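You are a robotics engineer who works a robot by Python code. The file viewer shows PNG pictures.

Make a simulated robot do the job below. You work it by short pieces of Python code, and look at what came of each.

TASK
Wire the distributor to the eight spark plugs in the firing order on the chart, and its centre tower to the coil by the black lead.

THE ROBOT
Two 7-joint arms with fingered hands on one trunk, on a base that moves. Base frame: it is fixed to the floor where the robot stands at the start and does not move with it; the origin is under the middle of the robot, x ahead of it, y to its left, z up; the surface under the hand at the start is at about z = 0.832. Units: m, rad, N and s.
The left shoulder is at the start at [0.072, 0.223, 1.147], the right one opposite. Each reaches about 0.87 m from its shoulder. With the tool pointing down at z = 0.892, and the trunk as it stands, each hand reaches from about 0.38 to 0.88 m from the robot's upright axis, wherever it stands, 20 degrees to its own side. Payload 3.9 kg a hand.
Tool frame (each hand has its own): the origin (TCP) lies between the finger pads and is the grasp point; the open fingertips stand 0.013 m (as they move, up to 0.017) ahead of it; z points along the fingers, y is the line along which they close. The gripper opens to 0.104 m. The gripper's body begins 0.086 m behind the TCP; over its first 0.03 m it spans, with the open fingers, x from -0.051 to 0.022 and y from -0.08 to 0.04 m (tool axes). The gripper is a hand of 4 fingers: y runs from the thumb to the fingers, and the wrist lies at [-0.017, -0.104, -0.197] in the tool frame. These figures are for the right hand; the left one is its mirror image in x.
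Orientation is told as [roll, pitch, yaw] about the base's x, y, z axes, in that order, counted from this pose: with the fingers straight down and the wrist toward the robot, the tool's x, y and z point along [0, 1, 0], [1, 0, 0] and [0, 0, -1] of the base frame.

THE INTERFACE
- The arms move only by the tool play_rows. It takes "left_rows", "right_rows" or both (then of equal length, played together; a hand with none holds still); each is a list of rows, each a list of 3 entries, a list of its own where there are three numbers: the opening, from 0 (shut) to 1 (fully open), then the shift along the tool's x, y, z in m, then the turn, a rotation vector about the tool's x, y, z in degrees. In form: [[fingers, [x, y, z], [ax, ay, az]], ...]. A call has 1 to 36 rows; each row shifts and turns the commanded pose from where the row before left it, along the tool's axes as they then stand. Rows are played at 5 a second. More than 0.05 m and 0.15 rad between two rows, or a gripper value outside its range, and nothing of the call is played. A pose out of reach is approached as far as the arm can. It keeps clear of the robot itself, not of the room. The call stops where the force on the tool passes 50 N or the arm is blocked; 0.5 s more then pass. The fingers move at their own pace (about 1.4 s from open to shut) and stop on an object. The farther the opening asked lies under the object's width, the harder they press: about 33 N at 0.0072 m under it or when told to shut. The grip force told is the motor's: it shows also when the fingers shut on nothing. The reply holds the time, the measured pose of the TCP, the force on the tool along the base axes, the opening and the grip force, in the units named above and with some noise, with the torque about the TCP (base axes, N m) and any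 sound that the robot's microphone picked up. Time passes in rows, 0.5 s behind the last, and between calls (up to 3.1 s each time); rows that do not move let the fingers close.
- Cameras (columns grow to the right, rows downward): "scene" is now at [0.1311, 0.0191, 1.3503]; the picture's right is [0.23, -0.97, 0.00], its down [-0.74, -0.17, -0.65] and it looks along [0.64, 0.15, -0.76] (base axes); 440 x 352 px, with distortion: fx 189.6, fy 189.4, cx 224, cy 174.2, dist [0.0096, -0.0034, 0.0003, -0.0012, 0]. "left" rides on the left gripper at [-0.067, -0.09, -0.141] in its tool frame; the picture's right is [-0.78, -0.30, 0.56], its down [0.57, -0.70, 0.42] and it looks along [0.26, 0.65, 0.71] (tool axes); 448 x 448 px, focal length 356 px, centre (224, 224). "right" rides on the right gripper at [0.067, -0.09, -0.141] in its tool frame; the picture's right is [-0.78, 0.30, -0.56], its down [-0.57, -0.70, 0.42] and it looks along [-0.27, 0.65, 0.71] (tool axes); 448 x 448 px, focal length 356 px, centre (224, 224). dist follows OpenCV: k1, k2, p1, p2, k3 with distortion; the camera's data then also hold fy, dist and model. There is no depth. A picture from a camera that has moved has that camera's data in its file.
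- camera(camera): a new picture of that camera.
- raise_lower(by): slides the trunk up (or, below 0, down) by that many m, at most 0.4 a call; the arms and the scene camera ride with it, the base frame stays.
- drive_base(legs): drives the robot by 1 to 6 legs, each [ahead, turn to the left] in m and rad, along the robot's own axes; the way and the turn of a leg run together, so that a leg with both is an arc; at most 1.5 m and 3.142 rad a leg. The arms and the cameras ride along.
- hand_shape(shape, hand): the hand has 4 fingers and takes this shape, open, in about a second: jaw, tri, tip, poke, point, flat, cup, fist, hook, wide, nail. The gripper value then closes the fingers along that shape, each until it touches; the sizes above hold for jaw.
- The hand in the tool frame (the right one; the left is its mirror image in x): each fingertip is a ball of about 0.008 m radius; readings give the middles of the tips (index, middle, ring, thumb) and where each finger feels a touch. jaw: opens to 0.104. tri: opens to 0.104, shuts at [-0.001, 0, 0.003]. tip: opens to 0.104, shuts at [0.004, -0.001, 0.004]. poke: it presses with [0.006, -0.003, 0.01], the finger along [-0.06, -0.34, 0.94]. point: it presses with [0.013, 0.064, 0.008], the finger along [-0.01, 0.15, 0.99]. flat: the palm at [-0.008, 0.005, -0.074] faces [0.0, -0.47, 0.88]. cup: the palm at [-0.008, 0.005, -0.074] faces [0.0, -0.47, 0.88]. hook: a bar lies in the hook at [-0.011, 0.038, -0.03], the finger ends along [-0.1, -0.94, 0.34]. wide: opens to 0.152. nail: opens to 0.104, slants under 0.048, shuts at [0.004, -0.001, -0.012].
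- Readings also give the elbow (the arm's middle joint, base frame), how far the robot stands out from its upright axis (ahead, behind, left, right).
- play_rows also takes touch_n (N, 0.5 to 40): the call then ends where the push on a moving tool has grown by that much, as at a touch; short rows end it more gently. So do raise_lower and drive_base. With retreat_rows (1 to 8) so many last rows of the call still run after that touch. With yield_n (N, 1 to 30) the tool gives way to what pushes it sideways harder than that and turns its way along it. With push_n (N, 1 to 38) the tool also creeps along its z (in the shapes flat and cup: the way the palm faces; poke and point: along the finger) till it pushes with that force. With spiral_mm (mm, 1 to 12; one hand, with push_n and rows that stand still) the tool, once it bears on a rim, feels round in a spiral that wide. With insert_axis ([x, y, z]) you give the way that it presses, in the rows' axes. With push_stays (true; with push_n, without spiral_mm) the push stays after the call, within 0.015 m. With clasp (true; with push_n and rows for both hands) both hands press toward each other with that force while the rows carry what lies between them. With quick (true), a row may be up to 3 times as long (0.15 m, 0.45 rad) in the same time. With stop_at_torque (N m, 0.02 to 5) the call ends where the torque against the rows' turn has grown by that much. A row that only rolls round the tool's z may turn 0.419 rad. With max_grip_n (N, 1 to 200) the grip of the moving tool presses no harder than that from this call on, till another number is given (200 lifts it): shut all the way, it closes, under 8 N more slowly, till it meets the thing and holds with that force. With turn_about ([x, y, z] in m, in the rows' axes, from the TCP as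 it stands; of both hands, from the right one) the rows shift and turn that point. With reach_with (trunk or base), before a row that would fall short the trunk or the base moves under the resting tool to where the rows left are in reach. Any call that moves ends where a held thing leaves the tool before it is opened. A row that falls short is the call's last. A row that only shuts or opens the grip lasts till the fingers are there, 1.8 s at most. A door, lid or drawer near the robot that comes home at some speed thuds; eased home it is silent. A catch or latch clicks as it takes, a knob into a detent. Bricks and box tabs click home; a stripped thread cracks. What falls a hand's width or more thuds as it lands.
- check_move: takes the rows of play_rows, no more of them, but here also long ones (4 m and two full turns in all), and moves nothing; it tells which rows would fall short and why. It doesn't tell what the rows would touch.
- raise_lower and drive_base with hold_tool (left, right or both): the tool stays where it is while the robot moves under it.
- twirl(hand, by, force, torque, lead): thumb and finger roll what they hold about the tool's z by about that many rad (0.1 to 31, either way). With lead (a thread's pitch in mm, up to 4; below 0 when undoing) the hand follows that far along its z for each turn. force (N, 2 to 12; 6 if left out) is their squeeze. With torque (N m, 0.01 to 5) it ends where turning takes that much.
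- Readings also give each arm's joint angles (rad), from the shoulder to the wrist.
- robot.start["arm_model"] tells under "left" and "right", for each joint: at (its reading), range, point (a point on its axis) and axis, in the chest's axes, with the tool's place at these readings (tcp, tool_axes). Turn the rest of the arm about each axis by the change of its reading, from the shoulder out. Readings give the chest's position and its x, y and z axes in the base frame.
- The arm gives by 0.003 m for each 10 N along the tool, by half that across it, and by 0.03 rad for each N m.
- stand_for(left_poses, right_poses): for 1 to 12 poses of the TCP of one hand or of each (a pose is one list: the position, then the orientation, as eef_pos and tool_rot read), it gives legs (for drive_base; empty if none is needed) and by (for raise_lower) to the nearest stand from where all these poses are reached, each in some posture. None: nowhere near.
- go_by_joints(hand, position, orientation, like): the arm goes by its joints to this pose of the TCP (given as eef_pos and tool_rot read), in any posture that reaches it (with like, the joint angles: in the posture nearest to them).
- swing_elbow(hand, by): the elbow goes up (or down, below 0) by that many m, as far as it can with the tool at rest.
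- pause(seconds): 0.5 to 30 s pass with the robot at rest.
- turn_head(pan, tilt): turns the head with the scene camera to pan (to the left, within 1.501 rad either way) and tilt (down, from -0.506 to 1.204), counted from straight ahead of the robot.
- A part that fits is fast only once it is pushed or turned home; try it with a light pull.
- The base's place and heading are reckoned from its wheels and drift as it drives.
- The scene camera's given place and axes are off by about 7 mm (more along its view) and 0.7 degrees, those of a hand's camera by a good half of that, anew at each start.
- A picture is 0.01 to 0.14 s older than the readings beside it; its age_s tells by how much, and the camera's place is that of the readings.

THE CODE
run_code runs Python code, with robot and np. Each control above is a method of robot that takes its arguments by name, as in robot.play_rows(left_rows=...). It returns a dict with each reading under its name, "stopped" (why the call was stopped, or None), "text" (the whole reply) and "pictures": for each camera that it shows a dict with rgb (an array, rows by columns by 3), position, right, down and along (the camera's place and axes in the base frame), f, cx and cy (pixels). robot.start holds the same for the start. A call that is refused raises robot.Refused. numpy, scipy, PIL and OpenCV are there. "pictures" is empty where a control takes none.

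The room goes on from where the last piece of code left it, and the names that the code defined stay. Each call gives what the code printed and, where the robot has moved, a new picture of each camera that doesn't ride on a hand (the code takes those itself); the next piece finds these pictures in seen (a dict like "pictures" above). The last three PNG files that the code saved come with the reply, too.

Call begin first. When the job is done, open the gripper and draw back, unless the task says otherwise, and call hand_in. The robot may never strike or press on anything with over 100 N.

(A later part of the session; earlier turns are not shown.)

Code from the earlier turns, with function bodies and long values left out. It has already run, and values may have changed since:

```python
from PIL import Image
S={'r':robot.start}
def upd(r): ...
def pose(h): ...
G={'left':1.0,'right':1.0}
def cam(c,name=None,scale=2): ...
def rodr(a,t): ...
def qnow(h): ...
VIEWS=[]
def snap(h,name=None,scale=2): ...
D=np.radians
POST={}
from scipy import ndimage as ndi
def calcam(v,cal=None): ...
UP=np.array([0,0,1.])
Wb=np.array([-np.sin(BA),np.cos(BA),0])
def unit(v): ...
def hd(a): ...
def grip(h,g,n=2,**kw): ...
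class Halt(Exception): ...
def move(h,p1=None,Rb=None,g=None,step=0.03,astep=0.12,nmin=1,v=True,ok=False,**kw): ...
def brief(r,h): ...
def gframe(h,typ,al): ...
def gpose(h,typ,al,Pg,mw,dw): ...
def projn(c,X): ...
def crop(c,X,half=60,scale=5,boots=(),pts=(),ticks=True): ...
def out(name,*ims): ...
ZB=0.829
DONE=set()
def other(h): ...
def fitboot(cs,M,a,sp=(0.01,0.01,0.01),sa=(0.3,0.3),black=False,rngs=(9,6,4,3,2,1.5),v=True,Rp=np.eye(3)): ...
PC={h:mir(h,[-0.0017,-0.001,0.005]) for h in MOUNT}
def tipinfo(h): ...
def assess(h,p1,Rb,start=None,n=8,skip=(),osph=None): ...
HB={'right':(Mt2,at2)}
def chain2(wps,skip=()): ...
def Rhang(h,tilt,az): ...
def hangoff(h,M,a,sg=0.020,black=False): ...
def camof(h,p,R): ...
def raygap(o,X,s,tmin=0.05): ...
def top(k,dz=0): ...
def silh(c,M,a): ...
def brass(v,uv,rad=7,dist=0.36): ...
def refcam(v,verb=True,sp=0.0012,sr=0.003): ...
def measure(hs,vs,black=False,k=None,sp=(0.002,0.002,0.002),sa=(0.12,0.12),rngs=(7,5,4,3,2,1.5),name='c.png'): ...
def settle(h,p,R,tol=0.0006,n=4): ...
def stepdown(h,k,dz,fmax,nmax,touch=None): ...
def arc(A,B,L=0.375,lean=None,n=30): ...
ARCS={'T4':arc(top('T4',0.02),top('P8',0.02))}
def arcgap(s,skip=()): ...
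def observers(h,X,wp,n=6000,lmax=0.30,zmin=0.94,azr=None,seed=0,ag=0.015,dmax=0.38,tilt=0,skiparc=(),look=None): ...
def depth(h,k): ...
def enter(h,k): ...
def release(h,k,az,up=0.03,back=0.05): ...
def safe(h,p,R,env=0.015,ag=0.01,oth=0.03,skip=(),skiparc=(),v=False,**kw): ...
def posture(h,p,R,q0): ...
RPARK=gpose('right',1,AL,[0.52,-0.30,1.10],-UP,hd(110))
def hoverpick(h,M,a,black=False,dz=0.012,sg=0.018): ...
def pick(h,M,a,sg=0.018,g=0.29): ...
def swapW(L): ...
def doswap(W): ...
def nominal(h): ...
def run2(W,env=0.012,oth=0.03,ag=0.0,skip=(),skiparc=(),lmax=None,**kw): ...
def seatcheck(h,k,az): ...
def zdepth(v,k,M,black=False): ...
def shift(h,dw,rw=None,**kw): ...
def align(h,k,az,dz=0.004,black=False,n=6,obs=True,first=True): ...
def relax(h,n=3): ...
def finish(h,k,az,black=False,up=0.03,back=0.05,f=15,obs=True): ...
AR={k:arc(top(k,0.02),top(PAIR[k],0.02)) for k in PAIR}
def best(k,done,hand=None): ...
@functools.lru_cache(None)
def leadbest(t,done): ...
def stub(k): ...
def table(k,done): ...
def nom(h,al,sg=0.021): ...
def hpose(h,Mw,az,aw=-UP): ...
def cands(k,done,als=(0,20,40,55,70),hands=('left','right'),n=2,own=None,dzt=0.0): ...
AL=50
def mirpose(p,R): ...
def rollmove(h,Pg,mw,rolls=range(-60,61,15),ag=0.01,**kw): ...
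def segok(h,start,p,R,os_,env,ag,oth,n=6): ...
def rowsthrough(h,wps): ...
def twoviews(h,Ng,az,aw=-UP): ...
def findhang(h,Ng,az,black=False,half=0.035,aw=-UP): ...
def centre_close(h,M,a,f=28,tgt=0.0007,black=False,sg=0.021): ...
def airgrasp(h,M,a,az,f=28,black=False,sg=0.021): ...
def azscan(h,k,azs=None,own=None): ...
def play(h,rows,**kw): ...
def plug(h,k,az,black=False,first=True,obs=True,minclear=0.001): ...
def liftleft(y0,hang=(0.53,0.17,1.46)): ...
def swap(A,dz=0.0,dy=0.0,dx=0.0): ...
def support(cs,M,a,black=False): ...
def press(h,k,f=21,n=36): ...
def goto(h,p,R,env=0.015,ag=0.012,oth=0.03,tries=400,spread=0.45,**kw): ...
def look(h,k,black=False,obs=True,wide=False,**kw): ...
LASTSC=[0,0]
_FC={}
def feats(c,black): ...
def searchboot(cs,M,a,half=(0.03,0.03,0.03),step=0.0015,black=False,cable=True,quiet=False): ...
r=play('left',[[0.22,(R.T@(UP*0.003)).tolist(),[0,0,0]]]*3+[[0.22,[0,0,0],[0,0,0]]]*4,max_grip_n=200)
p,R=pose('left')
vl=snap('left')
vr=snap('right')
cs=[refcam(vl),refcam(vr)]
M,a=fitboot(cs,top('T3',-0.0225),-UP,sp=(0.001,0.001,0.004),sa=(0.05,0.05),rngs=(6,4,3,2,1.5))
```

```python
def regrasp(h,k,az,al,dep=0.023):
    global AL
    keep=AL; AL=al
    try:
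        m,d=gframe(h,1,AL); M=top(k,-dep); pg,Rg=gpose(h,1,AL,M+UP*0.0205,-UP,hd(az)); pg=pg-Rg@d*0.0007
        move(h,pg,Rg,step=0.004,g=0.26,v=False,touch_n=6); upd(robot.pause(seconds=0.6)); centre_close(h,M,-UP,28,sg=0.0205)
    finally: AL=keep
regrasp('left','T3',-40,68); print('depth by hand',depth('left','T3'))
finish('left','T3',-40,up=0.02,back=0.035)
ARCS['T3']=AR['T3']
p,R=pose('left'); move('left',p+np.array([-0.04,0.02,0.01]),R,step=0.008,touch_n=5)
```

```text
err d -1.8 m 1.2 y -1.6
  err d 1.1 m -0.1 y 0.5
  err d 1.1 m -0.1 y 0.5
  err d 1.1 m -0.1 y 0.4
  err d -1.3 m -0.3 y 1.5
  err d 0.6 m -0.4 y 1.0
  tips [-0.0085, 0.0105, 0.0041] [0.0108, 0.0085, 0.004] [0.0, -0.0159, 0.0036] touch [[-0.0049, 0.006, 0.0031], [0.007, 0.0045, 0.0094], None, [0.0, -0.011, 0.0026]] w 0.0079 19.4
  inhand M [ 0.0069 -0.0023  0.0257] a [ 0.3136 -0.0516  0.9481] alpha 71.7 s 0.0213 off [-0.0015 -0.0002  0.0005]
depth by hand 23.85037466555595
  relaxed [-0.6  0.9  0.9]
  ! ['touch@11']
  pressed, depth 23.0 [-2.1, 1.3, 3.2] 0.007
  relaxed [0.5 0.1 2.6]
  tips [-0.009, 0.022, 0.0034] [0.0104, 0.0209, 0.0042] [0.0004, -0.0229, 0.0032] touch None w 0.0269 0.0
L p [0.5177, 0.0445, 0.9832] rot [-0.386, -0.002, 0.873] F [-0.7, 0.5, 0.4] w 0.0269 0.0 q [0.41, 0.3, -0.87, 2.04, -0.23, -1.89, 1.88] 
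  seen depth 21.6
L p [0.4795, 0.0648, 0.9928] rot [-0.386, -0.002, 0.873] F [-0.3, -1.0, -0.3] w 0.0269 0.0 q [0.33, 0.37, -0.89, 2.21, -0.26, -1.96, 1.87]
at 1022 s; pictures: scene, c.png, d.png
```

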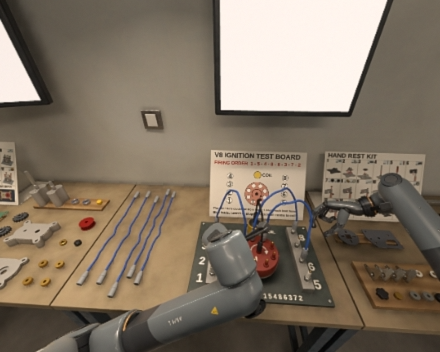

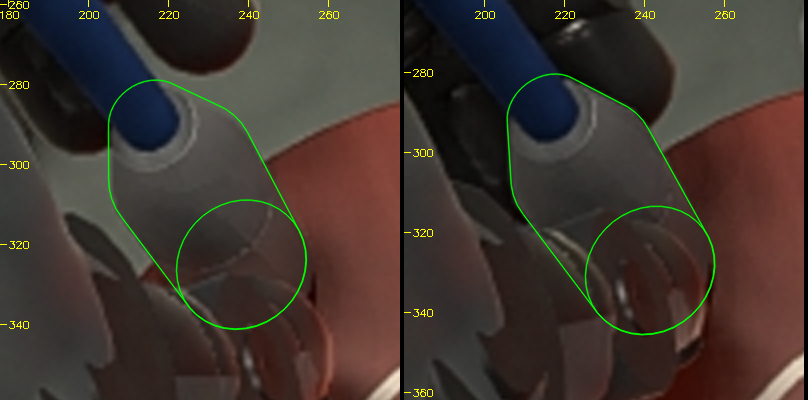

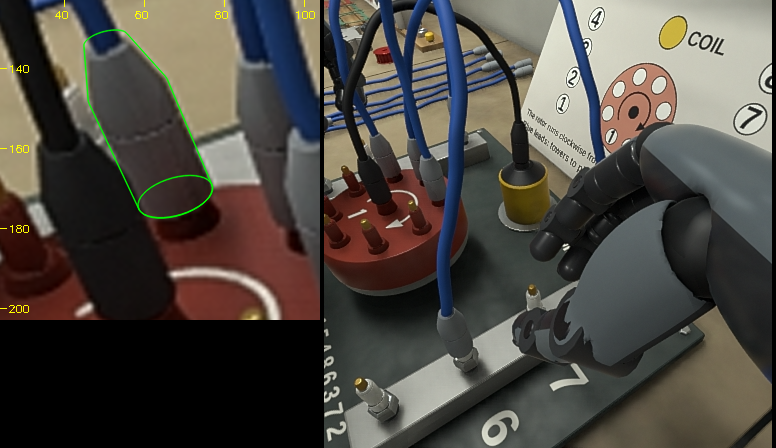

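```python
goto('left',*gpose('left',1,68,[0.52,0.30,1.08],-UP,hd(-100)),ag=0.008)
goto('right',*RPARK,ag=0.008)
upd(robot.raise_lower(by=0.04)); print(S['r']['chest position'])
M,a=hoverpick('left',np.array([0.3928,0.352,ZB]),hd(188))
```

```text
[0.0012, -0.0005, 1.2882]
  search [0.001 0.001 0.   ] 2.15
fit M [0.395  0.3533 0.8289] a [-0.9913 -0.1317 -0.0003] n [43] rms 0.55 sd [0.0002 0.0002 0.0003 0.0094 0.005 ]
at 1033 s; pictures: scene, c.png
```

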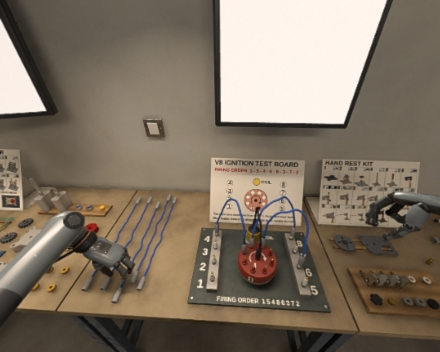

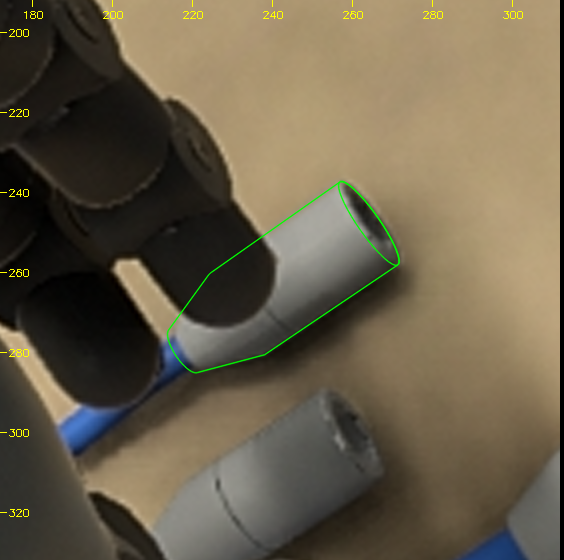

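```python
pick('left',M-Wb*0.003,a,g=0.26)
Ng=liftleft(0.35,hang=(0.52,0.20,1.50)); print(Ng)
M,a,cs=findhang('right',Ng,85)
```

```text
settle left 0 [0.     0.0004 0.0002]
  ! ['touch@12']
  touch at [ 0.0004  0.0005 -0.0015]
  tips [-0.0085, 0.0131, 0.0032] [0.0108, 0.0133, 0.0038] [0.0007, -0.0152, 0.0021] touch [[-0.0089, 0.0104, 0.006], [0.0115, 0.0085, 0.0043], None, [0.0003, -0.0102, 0.0021]] w 0.0134 15.2
  tips [-0.0085, 0.0131, 0.0032] [0.0108, 0.0133, 0.0038] [-0.0002, -0.0136, 0.0012] touch [[-0.0082, 0.009, 0.0038], [0.0109, 0.0083, 0.0036], None, [0.0, -0.0096, 0.0025]] w 0.0112 25.9
  roll 60 [ 0.4  0.9  0.3  1.1  2.3 -1.7 -0.4]
  roll 15 [ 0.4  1.1  0.2  1.4  2.4 -1.2  0.5]
  roll 0 [ 0.6  1.3  0.2  1.7  2.4 -1.   1. ]
  roll 0 [ 0.6  1.4  0.2  1.9  2.4 -0.8  1.1]
  tips [-0.0081, 0.0136, 0.0033] [0.011, 0.0123, 0.0034] [-0.0001, -0.0148, 0.0014] touch [[-0.0082, 0.0082, 0.0042], [0.0114, 0.007, 0.0032], None, [-0.0004, -0.0091, 0.0019]] w 0.0109 25.2
[0.5204 0.1984 1.0794]
  search [-0.003  0.005 -0.005] 2.77
fit M [0.5157 0.2012 1.0559] a [-0.0649 -0.0867 -0.9941] n [41, 44] rms 0.83 sd [0.0002 0.0002 0.0002 0.0075 0.0093]
at 1072 s; pictures: scene, c.png
```

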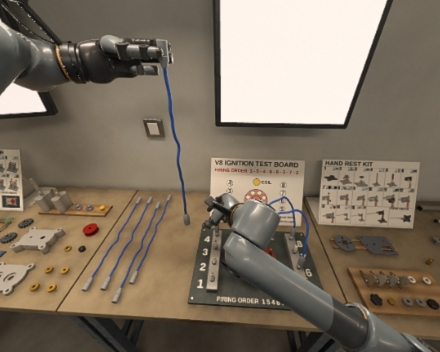

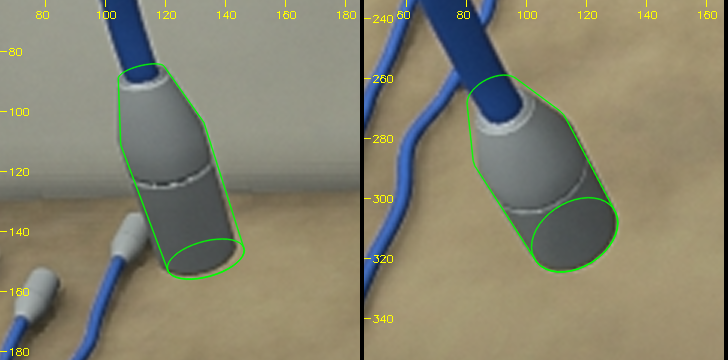

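```python
def refind(h,M,a,az,n=2):
    for i in range(n):
        upd(robot.pause(seconds=3)); cs=[calcam(v) for v in twoviews(h,M-a*0.02,az)]
        M=searchboot(cs,M,a,half=(0.012,0.012,0.012),step=0.001,quiet=True); M,a=fitboot(cs,M,a,sa=(0.15,0.15),rngs=(8,6,4,3,2,1.5)); sc=support(cs,M,a); print('  support',round(sc))
        if sc>75: break
    out('d.png',*[crop(c,M+UP*0.02,50,3,[(M,a)]) for c in cs]); return M,a
def swap(A,dz=0.0,dy=0.0,dx=0.0,dry=False):
    B=other(A); sg=1 if A=='left' else -1; Y=np.array([1,sg,1.]); pa,Ra=pose(A); pb,Rb=pose(B); off=np.array([dx,dy*sg,dz])
    da=hd(-60*sg)*0.6-UP*0.5; zh=hd(-40*sg); Hp=np.array([0.60,0.13,1.44])*Y+off; nat=Hp+np.array([-0.075,0.035,-0.415])*Y
    W=[((pa+np.array([0.0,0.06,-0.06])*Y,Ra),(pb+np.array([0.0,-0.01,0.08])*Y,Rb)),
       (gpose(A,2,0,np.array([0.52,0.31,1.28])*Y+off,unit(UP+hd(180+8*sg)),da),(np.array([0.56,0.08,1.27])*Y+off,Rhang(B,30,120*sg))),
       (gpose(A,2,0,np.array([0.50,0.28,1.20])*Y+off,hd(180-15*sg),-UP),(np.array([0.59,0.11,1.38])*Y+off,Rhang(B,75,150*sg))),
       (gpose(A,2,0,nat+UP*0.052-zh*0.035,unit(-zh*0.64-UP*0.77),-UP),(Hp,Rhang(B,100,165*sg)))]
    if A=='right': W=[(b,a_) for a_,b in W]
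    if dry: chain2(W); return
    run2(W,lmax=0.385)
    tipinfo(B); grip(A,0.7,4,max_grip_n=200); HB.pop(A); upd(robot.pause(seconds=1))
    p,R=pose(A); move(A,p-zh*0.05+UP*0.03,R,step=0.012,v=False); snap(A,'e.png',1)
    print(qnow(A).round(1),qnow(B).round(1))
M,a=refind('right',M,a,85)
airgrasp('right',M,a,85,sg=0.0195)
swap('left',dz=0.04,dy=0.03)
```

```text
fit M [0.5134 0.1999 1.0586] a [ 0.0065  0.0007 -1.    ] n [49, 33] rms 0.65 sd [0.0002 0.0001 0.0002 0.0052 0.0061]
  support 66
fit M [0.5137 0.2003 1.0599] a [ 0.0148 -0.0006 -0.9999] n [50, 50] rms 0.53 sd [0.0001 0.0001 0.0002 0.0039 0.0045]
  support 85
  err d 2.9 m 1.1 y 1.6
  err d 0.6 m 0.7 y -0.6
  tips [0.008, 0.0108, 0.005] [-0.0106, 0.0095, 0.0041] [-0.0017, -0.0169, 0.003] touch [[0.0072, 0.0071, 0.0038], [-0.0081, 0.0064, 0.0092], None, [-0.0005, -0.0099, 0.0048]] w 0.0065 19.5
  inhand M [-0.0137 -0.0021  0.0219] a [-0.6634  0.0102  0.7482] alpha 48.4 s 0.0206 off [ 0.0017 -0.0013  0.0015]
  tips [0.0074, 0.0097, 0.006] [-0.0115, 0.0085, 0.0045] [-0.0049, -0.0138, 0.0027] touch [[0.0062, 0.0059, 0.0047], [-0.0068, 0.006, 0.0123], None, [-0.0035, -0.01, 0.0042]] w 0.0016 28.0
[-0.1  1.2  0.4  2.1  2.2 -1.4 -2. ] [ 1.9  0.6 -1.3  1.8  0.2 -1.2  0. ]
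at 1116 s; pictures: scene, d.png, c.png, e.png
```

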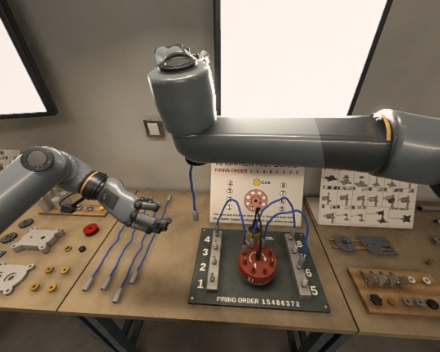

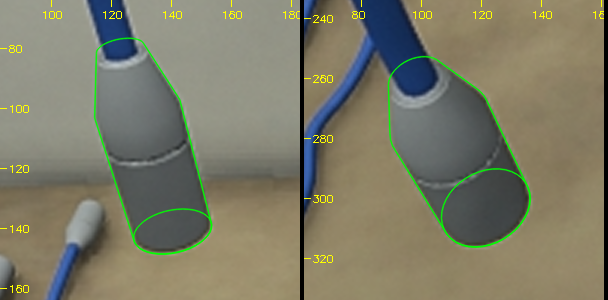

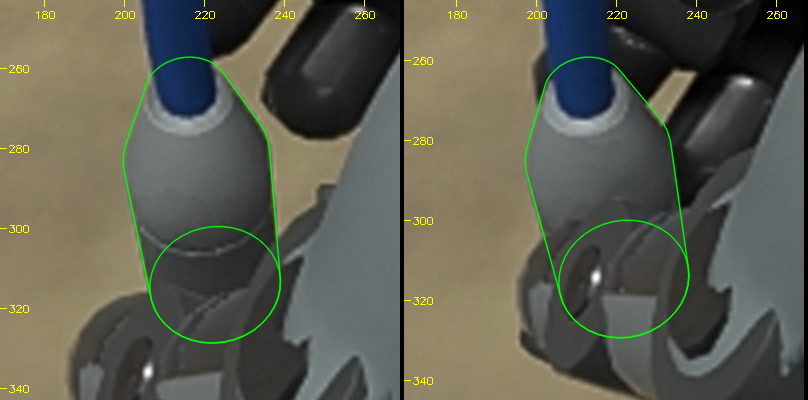

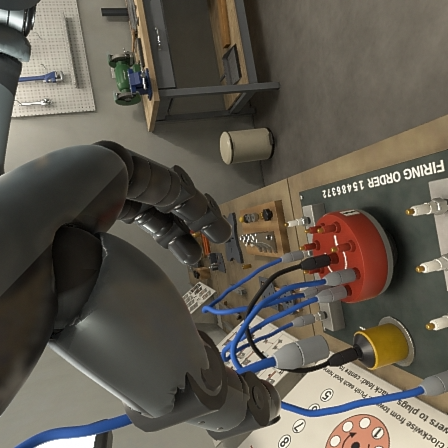

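```python
grip('right',0.0,1,max_grip_n=22)
p,R=pose('left'); move('left',[0.52,0.40,1.16],R,v=False)
posture('left',*gpose('left',1,AL,[0.53,0.42,1.14],-UP,hd(-100)),[0.16,1.28,0.2,1.78,1.76,-1.35,0.02])
Ng=pose('right')[0]+np.array([-0.075,0.035,-0.395])
M,a,cs=findhang('left',Ng,-90); sc=support(cs,M,a); print(sc); tipinfo('right')
if sc<72: M,a=refind('left',M,a,-90,1)
airgrasp('left',M,a,-90,sg=0.0195); tipinfo('right')
azscan('right','T6',azs=range(20,91,10)); azscan('left','P3',azs=range(30,121,15))
```

```text
L p [0.5321, 0.4207, 1.1436] rot [-0.699, 0.002, -0.172] F [1.1, -0.3, -0.3] w 0.0717 0.0 q [0.12, 1.18, 0.3, 1.63, 1.86, -1.37, 0.13] 
  search [ 0.009 -0.015 -0.005] 2.8
fit M [0.5341 0.1786 1.0582] a [ 0.0147 -0.0328 -0.9994] n [48, 49] rms 0.43 sd [0.0001 0.0001 0.0002 0.0043 0.0043]
87.26373912442443
  tips [0.0079, 0.0098, 0.0065] [-0.0114, 0.0078, 0.0039] [-0.0039, -0.0157, 0.0031] touch [[0.0063, 0.0059, 0.0048], [-0.0074, 0.0059, 0.0115], None, [-0.0023, -0.0098, 0.0044]] w 0.0 22.0
  err d 1.2 m 1.6 y -1.1
  err d 1.0 m 1.8 y 0.1
  err d -2.4 m -0.1 y -1.2
  err d -1.0 m -0.2 y 1.3
  err d -1.8 m 0.8 y -0.4
  err d -0.0 m -0.1 y 1.6
  tips [-0.0079, 0.0142, 0.0044] [0.0105, 0.0118, 0.0039] [0.001, -0.0109, 0.0017] touch [[-0.0063, 0.0092, 0.0027], [0.0067, 0.0088, 0.0103], None, [0.0011, -0.0074, 0.0018]] w 0.0069 27.9
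  inhand M [ 0.0128 -0.0027  0.02  ] a [ 0.5699 -0.186   0.8004] alpha 54.5 s 0.0187 off [0.0005 0.0018 0.0001]
  tips [0.0079, 0.0098, 0.0065] [-0.0109, 0.0079, 0.0054] [-0.0041, -0.0135, 0.0025] touch [[0.0054, 0.0068, 0.005], [-0.0065, 0.006, 0.0115], None, [-0.003, -0.0089, 0.0041]] w 0.0 22.0
right T6 20: e4 a9 m0.5 | 30: e8 a14 m0.6 | 40: e11 a18 m0.6 | 50: e8 a20 m0.5 | 60: e5 a8 m0.5 | 70: e4 a-3 m0.5 | 80: e4 a-19 m0.5 | 90: e5 a-20 m0.6
left P3 -30: e20 a33 m0.6 | -45: e14 a31 m0.6 | -60: e13 a28 m0.7 | -75: e16 a24 m0.6 | -90: e13 a18 m0.6 | -105: e6 a8 m0.7 | -120: e0 a-1 m0.9
at 1141 s; pictures: scene, c.png
```

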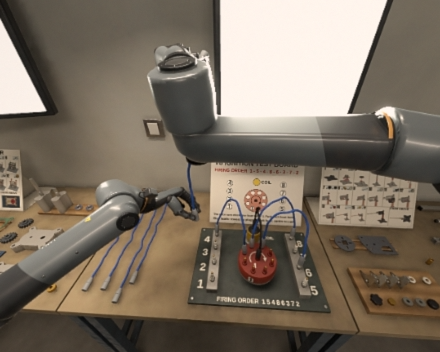

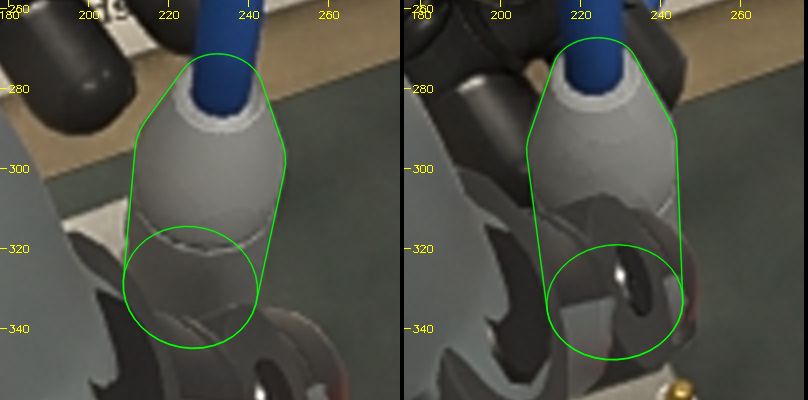

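```python
wp=hpose('right',top('T6',0.016),42)
O=observers('left',top('T6',0.006),wp,12000,tilt=22,look=(-95,-10),lmax=0.27,zmin=0.95)
```

```text
0 az -94 tilt 11 [0.53  0.069 0.991] look -46 down 36 dist 0.30 [385. 284.]
  1 az -98 tilt 17 [0.499 0.05  0.96 ] look -38 down 25 dist 0.30 [333. 246.]
  2 az -75 tilt 21 [0.463 0.044 0.965] look -20 down 23 dist 0.31 [369. 255.]
  3 az -72 tilt 19 [0.448 0.007 0.964] look -11 down 24 dist 0.31 [324. 250.]
at 1141 s; pictures: none, as the robot has not moved
```

```python
o=O[2]; ob=(o[1]+np.array([0.005,0.015,0.005]),o[2])
W=[(hpose('left',[0.51,0.17,1.07],-90),(np.array([0.57,0.04,1.34]),Rhang('right',40,120))),
   (hpose('left',[0.49,0.12,1.04],-85),hpose('right',[0.53,-0.07,1.17],70)),
   ((ob[0]+np.array([0.01,0.03,0.02]),ob[1]),hpose('right',[0.505,-0.10,1.02],45)),(ob,hpose('right',top('T6',0.03)+np.array([-0.012,-0.01,0]),42)),(ob,wp)]
run2(W,step=0.015,lmax=0.39,env=0.008,ag=0.003); upd(robot.pause(seconds=1)); tipinfo('right')
M,a=look('right','T6',wide=True); out('d.png',VIEWS[-1]['rgb'],VIEWS[-2]['rgb'])
```

```text
tips [0.0079, 0.0098, 0.0065] [-0.0109, 0.0079, 0.0054] [-0.0049, -0.0142, 0.0019] touch [[0.0059, 0.0069, 0.0044], [-0.0071, 0.0047, 0.0118], None, [-0.0028, -0.0094, 0.004]] w 0.0 21.7
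  rel post [ 2.3  4.8 17.3] tilt [ 5.9 11.8] alpha 61 sup 50
at 1156 s; pictures: scene, c.png, d.png
```

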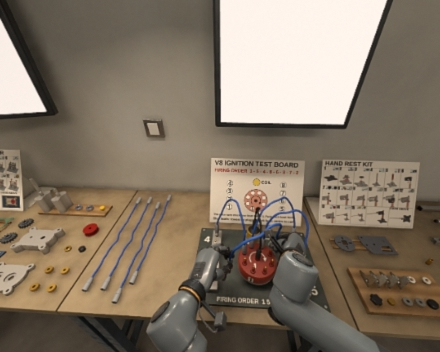

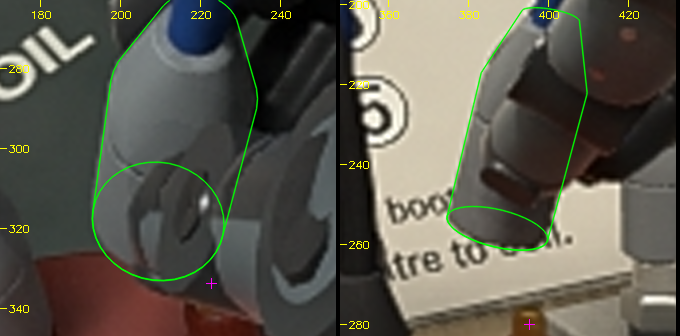

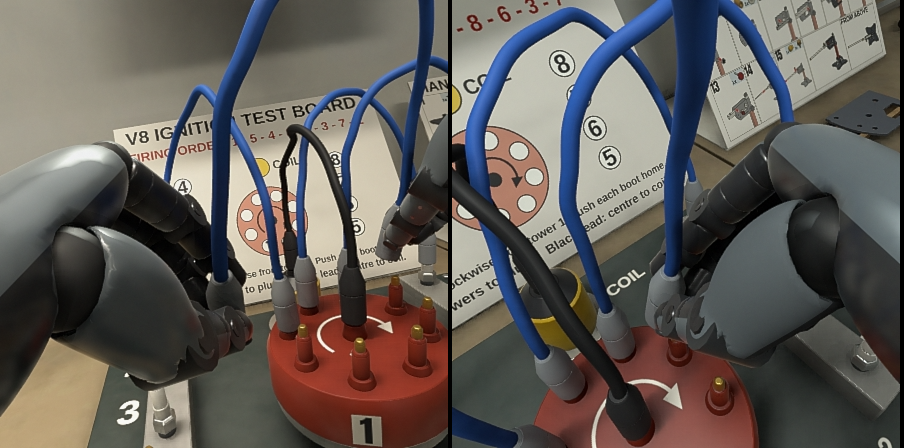

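```python
import inspect
print(pose('right'),pose('left'))
print(HB)
print(DONE, list(ARCS))
```

```text
(array([ 0.5557, -0.0737,  0.9841]), array([[ 0.5618,  0.6682,  0.4877],
       [ 0.4966, -0.7439,  0.4471],
       [ 0.6616, -0.009 , -0.7498]])) (array([0.4586, 0.0585, 0.9909]), array([[ 0.087 ,  0.8234,  0.5608],
       [ 0.8629,  0.219 , -0.4554],
       [-0.4978,  0.5235, -0.6914]]))
{'right': (array([-0.0099, -0.0044,  0.0257]), array([-0.4842, -0.076 ,  0.8717])), 'left': (array([ 0.0128, -0.0027,  0.02  ]), array([ 0.5699, -0.186 ,  0.8004]))}
{'C', 'T3', 'P4', 'P8', 'K', 'T4', 'P6', 'T5'} ['T4', 'C', 'T5', 'T3']
at 1156 s; pictures: none, as the robot has not moved
```

```python
tipinfo('right'); tipinfo('left')
sn=plug('right','T6',42)
tipinfo('right')
```

```text
tips [0.0079, 0.0098, 0.0065] [-0.0109, 0.0079, 0.0054] [-0.0049, -0.0142, 0.0019] touch [[0.0059, 0.0069, 0.0044], [-0.0071, 0.0047, 0.0118], None, [-0.0028, -0.0094, 0.004]] w 0.0 21.7
  tips [-0.0077, 0.0127, 0.0044] [0.0117, 0.0111, 0.0033] [0.0002, -0.0125, 0.0035] touch [[-0.006, 0.0091, 0.0025], [0.0072, 0.0072, 0.0101], None, [0.0001, -0.007, 0.0017]] w 0.0079 27.9
  seat clearance (0.012281992410505881, 'T7') arc 0.018 oth 0.062
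  rel post [1.8 0.9 1.9] tilt [0.1 0.4] alpha 61 sup 36
  rel post [ 1.1 -0.1  2.6] tilt [ 0.3 -0.1] alpha 61 sup 42
  entered, depth 9.3 xy [ 1.9 -0.1] [0.7, 0.1, -1.7]
  ! ['heard: snap', 'touch@31']
  pressed, depth 26.1 [0.0, 0.4, 3.3] 0.0008
snap True
  seen depth 22.1
  tips [0.0071, 0.0104, 0.0059] [-0.0113, 0.0095, 0.0048] [-0.0046, -0.0122, 0.0023] touch [[0.0058, 0.0078, 0.0054], [-0.0072, 0.006, 0.0126], None, [-0.0028, -0.0078, 0.0033]] w 0.0008 30.3
at 1169 s; pictures: scene, c.png, d.png
```

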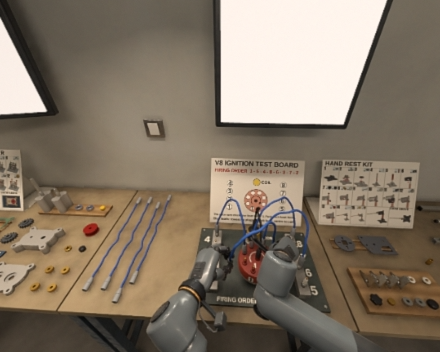

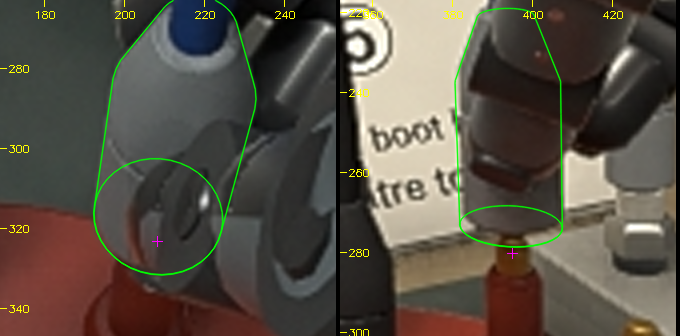

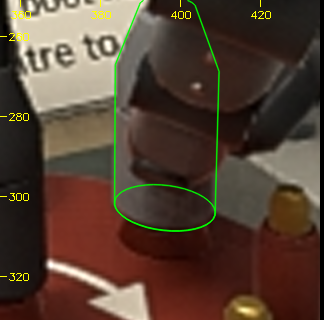

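```python
finish('right','T6',42,up=0.018,back=0.03)
print(pose('right')[0],qnow('right').round(2))
```

```text
relaxed [0.5 0.6 1.9]
  ! ['touch@11']
  pressed, depth 26.9 [-1.8, -1.7, 3.9] 0.0005
  relaxed [-0.8 -0.4  3.9]
  tips [0.0091, 0.0203, 0.0035] [-0.0102, 0.0214, 0.0035] [-0.0003, -0.0223, 0.0027] touch None w 0.025 0.0
R p [0.5315, -0.094, 0.9808] rot [0.506, -0.074, -0.839] F [0.4, -0.5, 0.4] w 0.025 0.0 q [0.41, 0.69, -1.01, 2.11, -0.16, -1.6, 2.16] 
  seen depth 22.4
[ 0.5315 -0.0936  0.9808] [ 0.41  0.68 -1.01  2.11 -0.16 -1.6   2.16]
at 1184 s; pictures: scene, d.png
```

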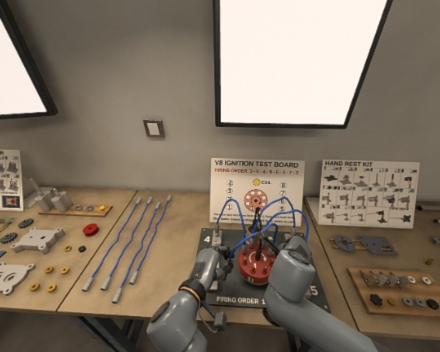

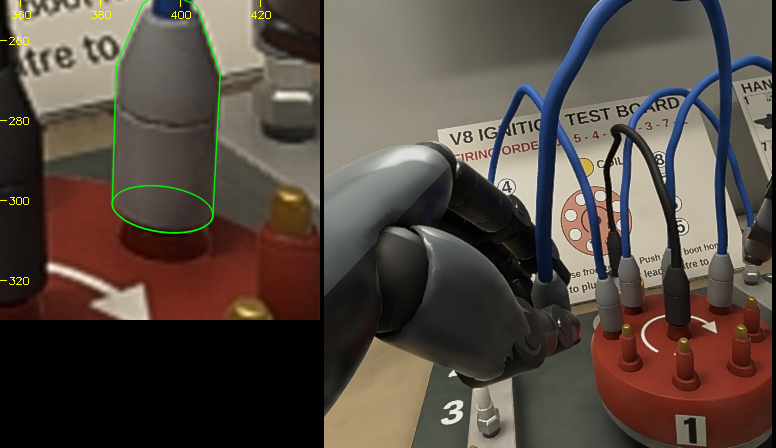

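```python
print({k:POST[k][:2].round(3).tolist() for k in POST})
p,R=pose('right'); safe('right',p+[-0.04,-0.04,0.02],R,env=0.004,ag=0.004,step=0.012)
azscan('left','P3',range(20,111,10),'T6')
wp=hpose('left',top('P3',0.016),-70)
O=observers('right',top('P3',0.008),wp,6000,tilt=25,dmax=0.36,azr=(20,200))
tipinfo('left')
```

```text
{'T1': [0.486, -0.015], 'T2': [0.509, 0.014], 'T3': [0.546, 0.019], 'T4': [0.575, -0.003], 'T5': [0.58, -0.039], 'T6': [0.557, -0.069], 'T7': [0.521, -0.074], 'T8': [0.492, -0.052], 'C': [0.533, -0.027], 'K': [0.671, -0.008], 'P4': [0.636, 0.138], 'P3': [0.577, 0.13], 'P2': [0.518, 0.122], 'P5': [0.499, -0.184], 'P1': [0.458, 0.113], 'P6': [0.559, -0.175], 'P7': [0.618, -0.167], 'P8': [0.677, -0.158]}
left P3 -20: e12 a26 m0.5 o22 | -30: e20 a33 m0.6 o22 | -40: e16 a32 m0.6 o23 | -50: e13 a30 m0.7 o23 | -60: e13 a28 m0.7 o23 | -70: e15 a25 m0.6 o23 | -80: e18 a22 m0.6 o23 | -90: e13 a18 m0.6 o23 | -100: e9 a11 m0.7 o23 | -110: e3 a4 m0.8 o22
  0 az 41 tilt 7 [0.409 0.077 0.953] look -0 down 33 dist 0.32 [ 64. 219.]
  1 az 72 tilt 22 [0.462 0.075 0.942] look 11 down 27 dist 0.30 [152. 235.]
  2 az 84 tilt 16 [0.41  0.065 0.951] look 17 down 27 dist 0.35 [190. 198.]
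  tips [-0.0078, 0.0115, 0.0042] [0.011, 0.0118, 0.0042] [0.0007, -0.0131, 0.0023] touch [[-0.0059, 0.0095, 0.0015], [0.0071, 0.0083, 0.0097], None, [0.0012, -0.008, 0.0034]] w 0.0056 28.5
at 1186 s; pictures: scene
```

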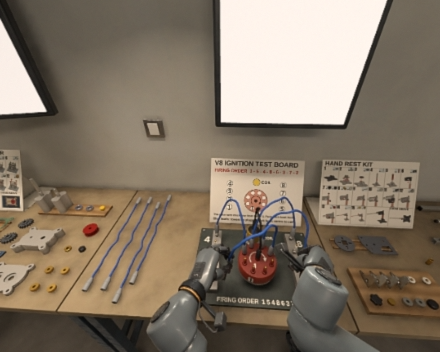

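```python
wp=hpose('left',top('P3',0.016),-80)
w0=hpose('left',np.array([0.50,0.125,0.965]),-78)
print(assess('left',*w0)); 
safe('left',*w0,env=0.01,ag=0.004,step=0.012)
safe('left',*wp,env=0.008,ag=0.004,skip=('P3',),step=0.012)
O=observers('right',top('P3',0.008),wp,8000,tilt=25,dmax=0.38,azr=(20,200),look=(8,70))
tipinfo('left')
```

```text
{'err': 0.0, 'mg': 0.22, 'env': (0.064, 'P1'), 'oth': 0.125, 'q': array([-0.15,  0.74, -0.52,  2.29,  0.06, -0.79,  1.31])}
  0 az 72 tilt 22 [0.462 0.075 0.942] look 11 down 27 dist 0.30 [152. 235.]
  1 az 94 tilt 22 [0.41  0.026 0.946] look 27 down 22 dist 0.37 [187. 204.]
  2 az 85 tilt 16 [ 0.448 -0.057  0.944] look 40 down 24 dist 0.37 [ 60. 196.]
  3 az 100 tilt 15 [ 0.47  -0.051  0.972] look 47 down 29 dist 0.38 [113. 213.]
  tips [-0.0082, 0.0132, 0.0039] [0.011, 0.0098, 0.0027] [0.0001, -0.0132, 0.0025] touch [[-0.0062, 0.0083, 0.0018], [0.0068, 0.0073, 0.01], None, [0.0, -0.0087, 0.0026]] w 0.006 27.7
at 1190 s; pictures: scene
```

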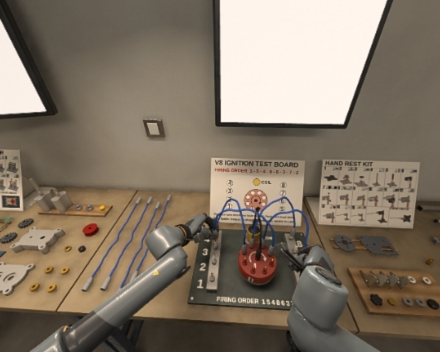

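```python
ARCS['T6']=AR['T6']
o=O[1]
try:
    goto('right',o[1],o[2],env=0.01,ag=0.008,g=0.3)
except Halt as e:
    print(e); o=O[0]; goto('right',o[1],o[2],env=0.01,ag=0.008,g=0.3)
upd(robot.pause(seconds=0.6))
M,a=look('left','P3',wide=True)
out('e.png',VIEWS[-2]['rgb'],VIEWS[-1]['rgb'])
```

```text
rel post [ 4.3 -1.  17.1] tilt [ 5.  -6.2] alpha 62 sup 54
at 1193 s; pictures: scene, c.png, e.png
```

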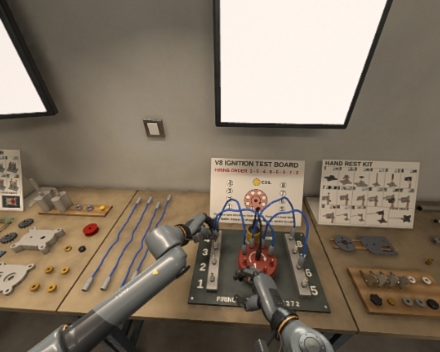

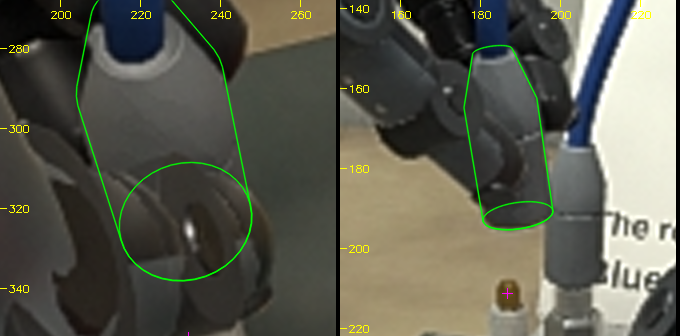

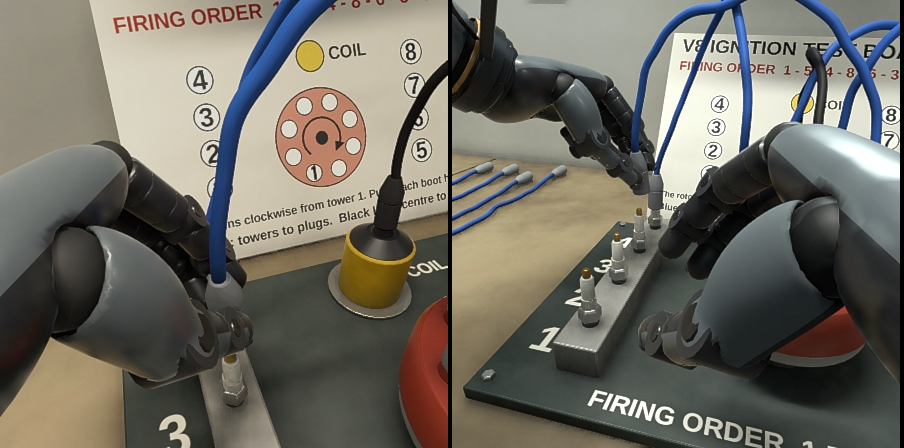

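```python
sn=plug('left','P3',-80)
tipinfo('left')
```

```text
seat clearance (0.01918935995637723, 'P2') arc 0.007 oth 0.097
  rel post [-0.4  0.9  5.5] tilt [0.6 1.2] alpha 60 sup 44
  ! ['touch@10']
  entered, depth 7.8 xy [-0.5  0.7] [0.1, 0.4, 0.8]
  ! ['touch@17']
  pressed, depth 10.8 [0.6, 0.6, -0.1] 0.0057
snap False
  seen depth 22.6
  tips [-0.0089, 0.0136, 0.005] [0.0118, 0.0122, 0.0036] [0.0009, -0.0109, 0.0023] touch [[-0.0059, 0.0104, 0.003], [0.0062, 0.0085, 0.009], None, [0.0015, -0.006, 0.0027]] w 0.0057 30.2
at 1202 s; pictures: scene, c.png, d.png
```

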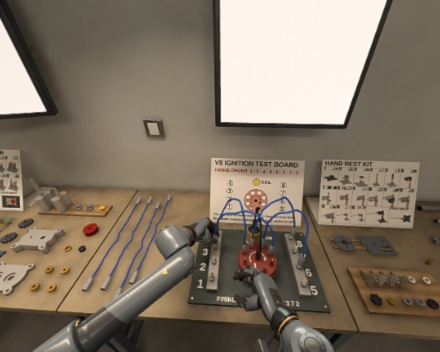

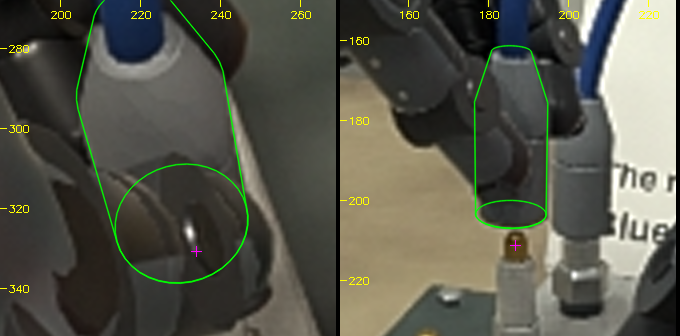

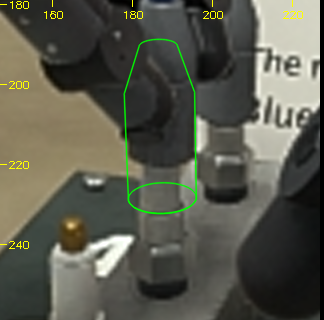

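```python
r=upd(robot.pause(seconds=0.6)); print(r['left_force'])
M,a=look('left','P3',wide=True)
v=VIEWS[-1]; c=refcam(v,False)
out('e.png',crop(c,top('P3',0),40,8))
```

```text
[2.8, 0.7, -0.6]
  rel post [  0.9   0.6 -10.3] tilt [1.  0.1] alpha 62 sup 52
at 1203 s; pictures: scene, c.png, e.png
```

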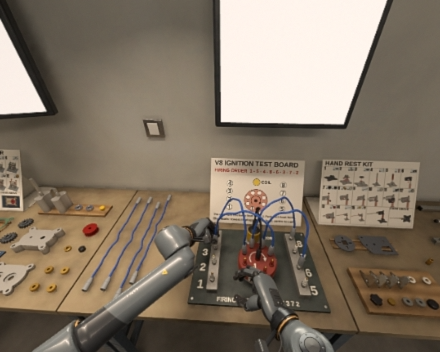

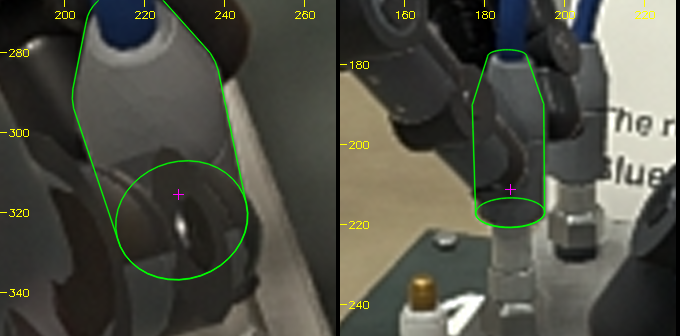

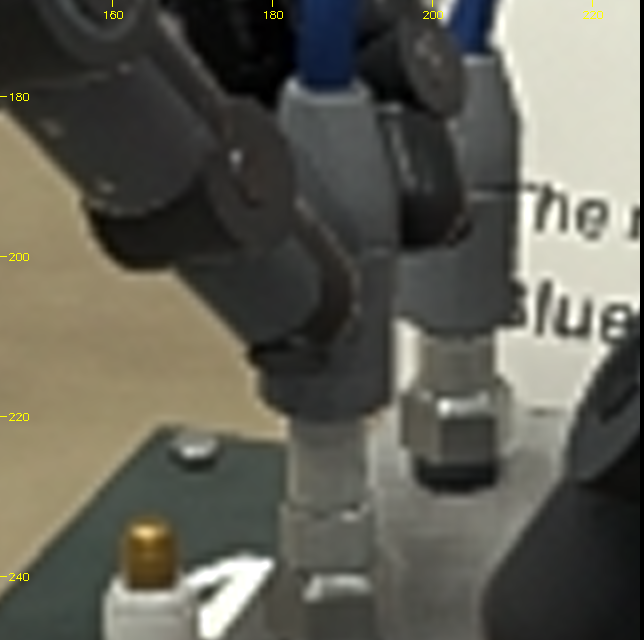

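```python
relax('left')
sn=press('left','P3',f=25); print(sn)
tipinfo('left')
M,a=look('left','P3',wide=False)
c=refcam(VIEWS[-1],False)
out('e.png',crop(c,top('P3',-0.01),40,8))
```

```text
relaxed [ 1.1  1.2 -0.4]
  ! ['heard: snap', 'touch@32']
  pressed, depth 24.5 [-3.1, -0.2, 5.1] 0.0077
True
  tips [-0.0081, 0.0133, 0.0044] [0.0109, 0.0116, 0.0026] [0.0, -0.0107, 0.0019] touch [[-0.0059, 0.0113, 0.0029], [0.007, 0.0085, 0.009], None, [-0.0005, -0.0063, 0.0027]] w 0.0077 29.8
  rel post [  0.    0.3 -23.1] tilt [-3.8 -0.8] alpha 62 sup 59
at 1214 s; pictures: scene, c.png, e.png
```

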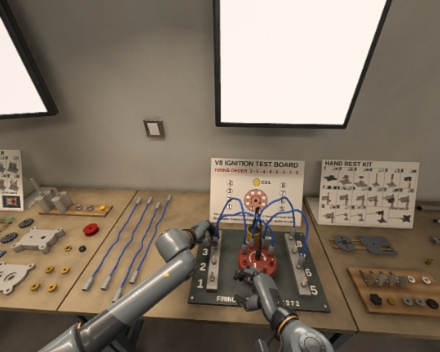

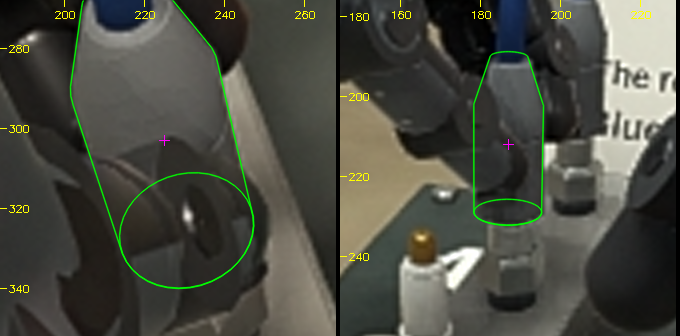

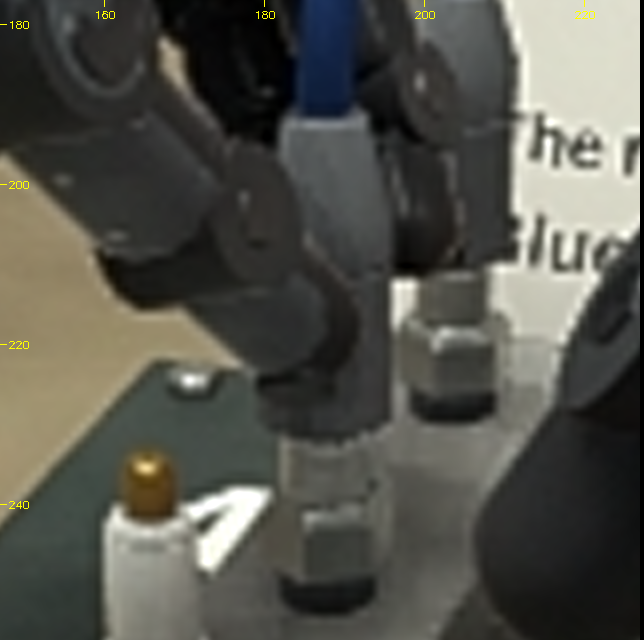

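```python
finish('left','P3',-80,up=0.025,back=0.05)
print(DONE)
```

```text
relaxed [1.9 0.8 4.7]
  ! ['touch@12']
  pressed, depth 23.2 [-0.7, 0.5, 2.5] 0.0081
  relaxed [ 0.3 -1.   4.6]
  tips [-0.0087, 0.0219, 0.0043] [0.0118, 0.0214, 0.0039] [-0.0002, -0.0221, 0.0021] touch None w 0.0292 0.0
L p [0.5648, 0.1803, 0.9532] rot [-0.494, -0.116, 0.178] F [0.0, -0.1, 0.4] w 0.0292 0.1 q [0.03, 0.71, -0.42, 2.05, 0.35, -0.86, 1.04] 
  seen depth 22.6
{'C', 'T3', 'P4', 'P8', 'K', 'P3', 'T4', 'T6', 'P6', 'T5'}
at 1230 s; pictures: scene, d.png
```

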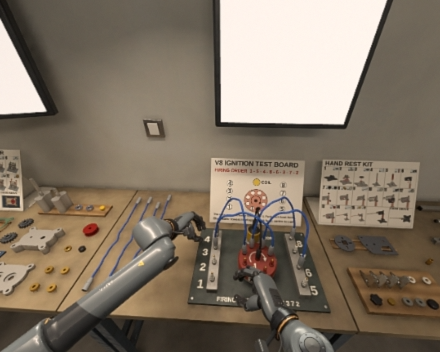

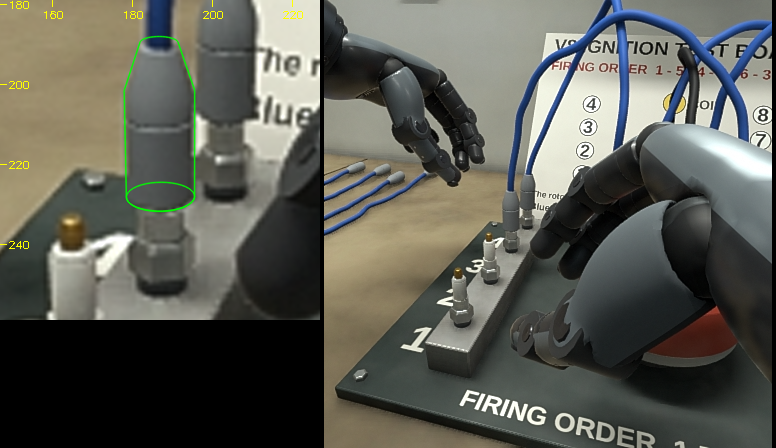

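```python
p,R=pose('left'); safe('left',p+[-0.02,0.06,0.06],R,env=0.01,ag=0.004,step=0.015)
goto('left',[0.52,0.30,1.08],R)
goto('right',*RPARK)
sc=cam('scene'); 
Image.fromarray(sc['rgb'][150:330,60:340]).resize((1120,720),Image.LANCZOS).save('e.png')
M,a=hoverpick('left',np.array([0.409,0.386,ZB]),hd(188)); print(M,a)
```

```text
L p [0.425, 0.3865, 0.9947] rot [0.003, -0.002, -1.432] F [-0.5, -0.9, -0.6] w 0.0292 0.0 q [-0.14, 1.34, 0.09, 1.91, 1.94, -1.35, -1.23] 
  search [-0.002  0.005  0.   ] 2.76
fit M [0.4059 0.3914 0.829 ] a [-0.9948 -0.1023  0.0002] n [43] rms 0.54 sd [0.0002 0.0002 0.0003 0.0091 0.005 ]
[0.4059 0.3914 0.829 ] [-0.9948 -0.1023  0.0002]
at 1242 s; pictures: scene, e.png, c.png
```

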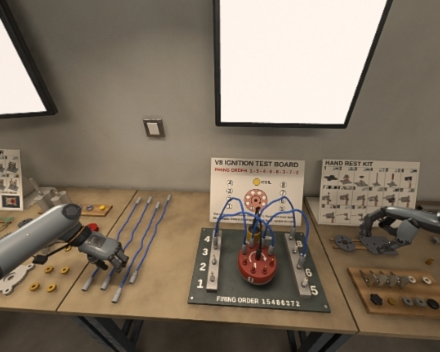

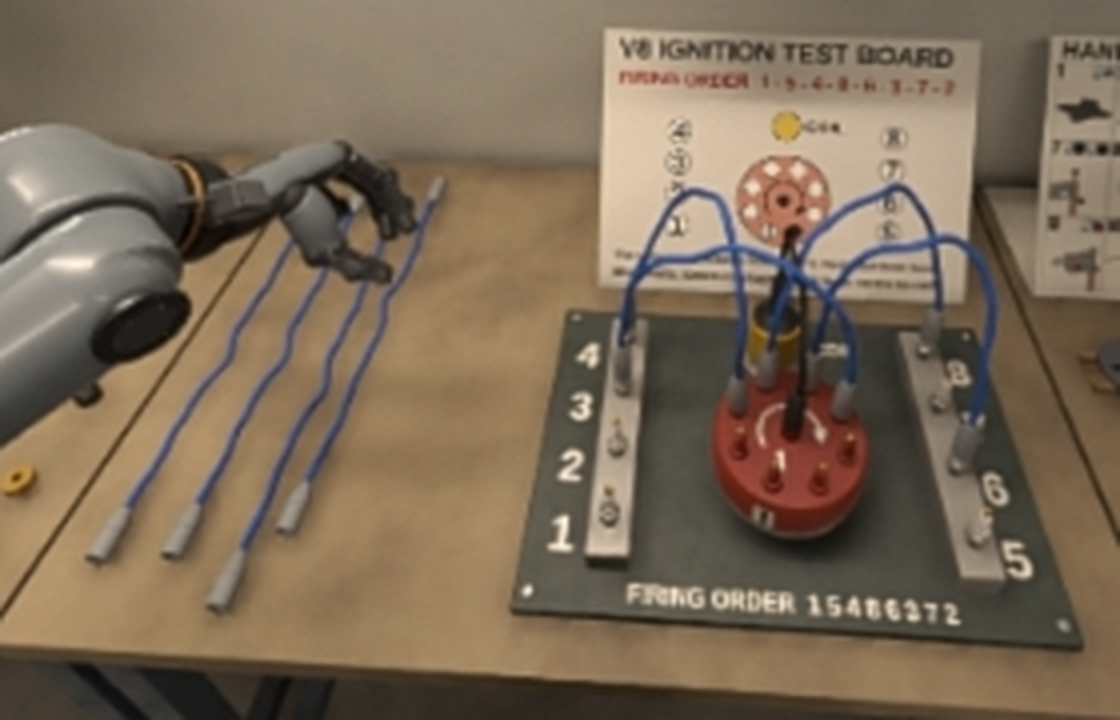

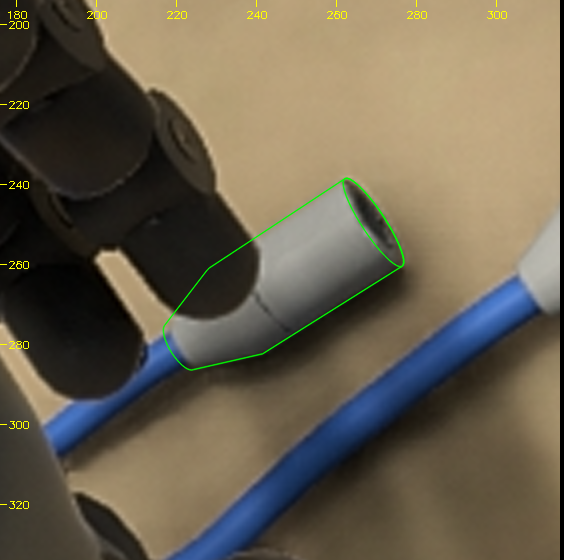

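```python
done=['T4','C','T5','T3','T6']
cands('T7',done,als=(40,50,60,70),n=3)
cands('P7',done,als=(40,50,60,70),n=3)
```

```text
T7 l [40] -10:b5 a11 o0 m0.1 | [40] -20:b2 a6 o0 m0.2 | [40] 0:b3 a14 o0 m0.0 | [50] 0:b4 a12 o0 m0.0 | [50] -10:b3 a8 o0 m0.1 | [50] -20:b2 a3 o0 m0.2 | [60] 0:b4 a9 o0 m0.0 | [60] -10:b3 a5 o0 m0.1 | [60] -20:b-1 a0 o0 m0.2 | [70] -10:b0 a0 o0 m0.0 | [70] -20:b-2 a-1 o0 m0.1 | [70] -140:b-2 a-21 o0 m0.8
  T7 r [40] -10:b10 a15 o0 m0.3 | [40] 0:b7 a18 o0 m0.4 | [40] 10:b5 a20 o0 m0.5 | [50] 0:b11 a18 o0 m0.2 | [50] 10:b8 a20 o0 m0.3 | [50] -10:b8 a14 o0 m0.2 | [60] 0:b11 a16 o0 m0.2 | [60] 10:b10 a19 o0 m0.2 | [60] 20:b7 a19 o0 m0.2 | [70] 10:b12 a18 o0 m0.1 | [70] 20:b9 a18 o0 m0.1 | [70] 0:b8 a13 o0 m0.1
  P7 l [60] -80:b7 a-2 o0 m0.5 | [60] -70:b6 a1 o0 m0.4 | [60] -60:b0 a-6 o0 m0.4 | [70] -90:b7 a-4 o0 m0.5 | [70] -80:b9 a-7 o0 m0.5 | [70] -70:b4 a-14 o0 m0.4
  P7 r [40] 90:b14 a18 o0 m0.9 | [40] 100:b14 a17 o0 m1.0 | [40] 80:b10 a12 o0 m0.8 | [50] 90:b14 a16 o0 m0.8 | [50] 100:b12 a14 o0 m0.9 | [50] 80:b7 a8 o0 m0.8 | [60] 90:b10 a12 o0 m0.8 | [60] 100:b10 a10 o0 m0.8 | [60] 110:b6 a8 o0 m0.9 | [70] 100:b8 a8 o0 m0.8 | [70] 90:b6 a6 o0 m0.7 | [70] 110:b4 a6 o0 m0.8
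at 1242 s; pictures: none, as the robot has not moved
```

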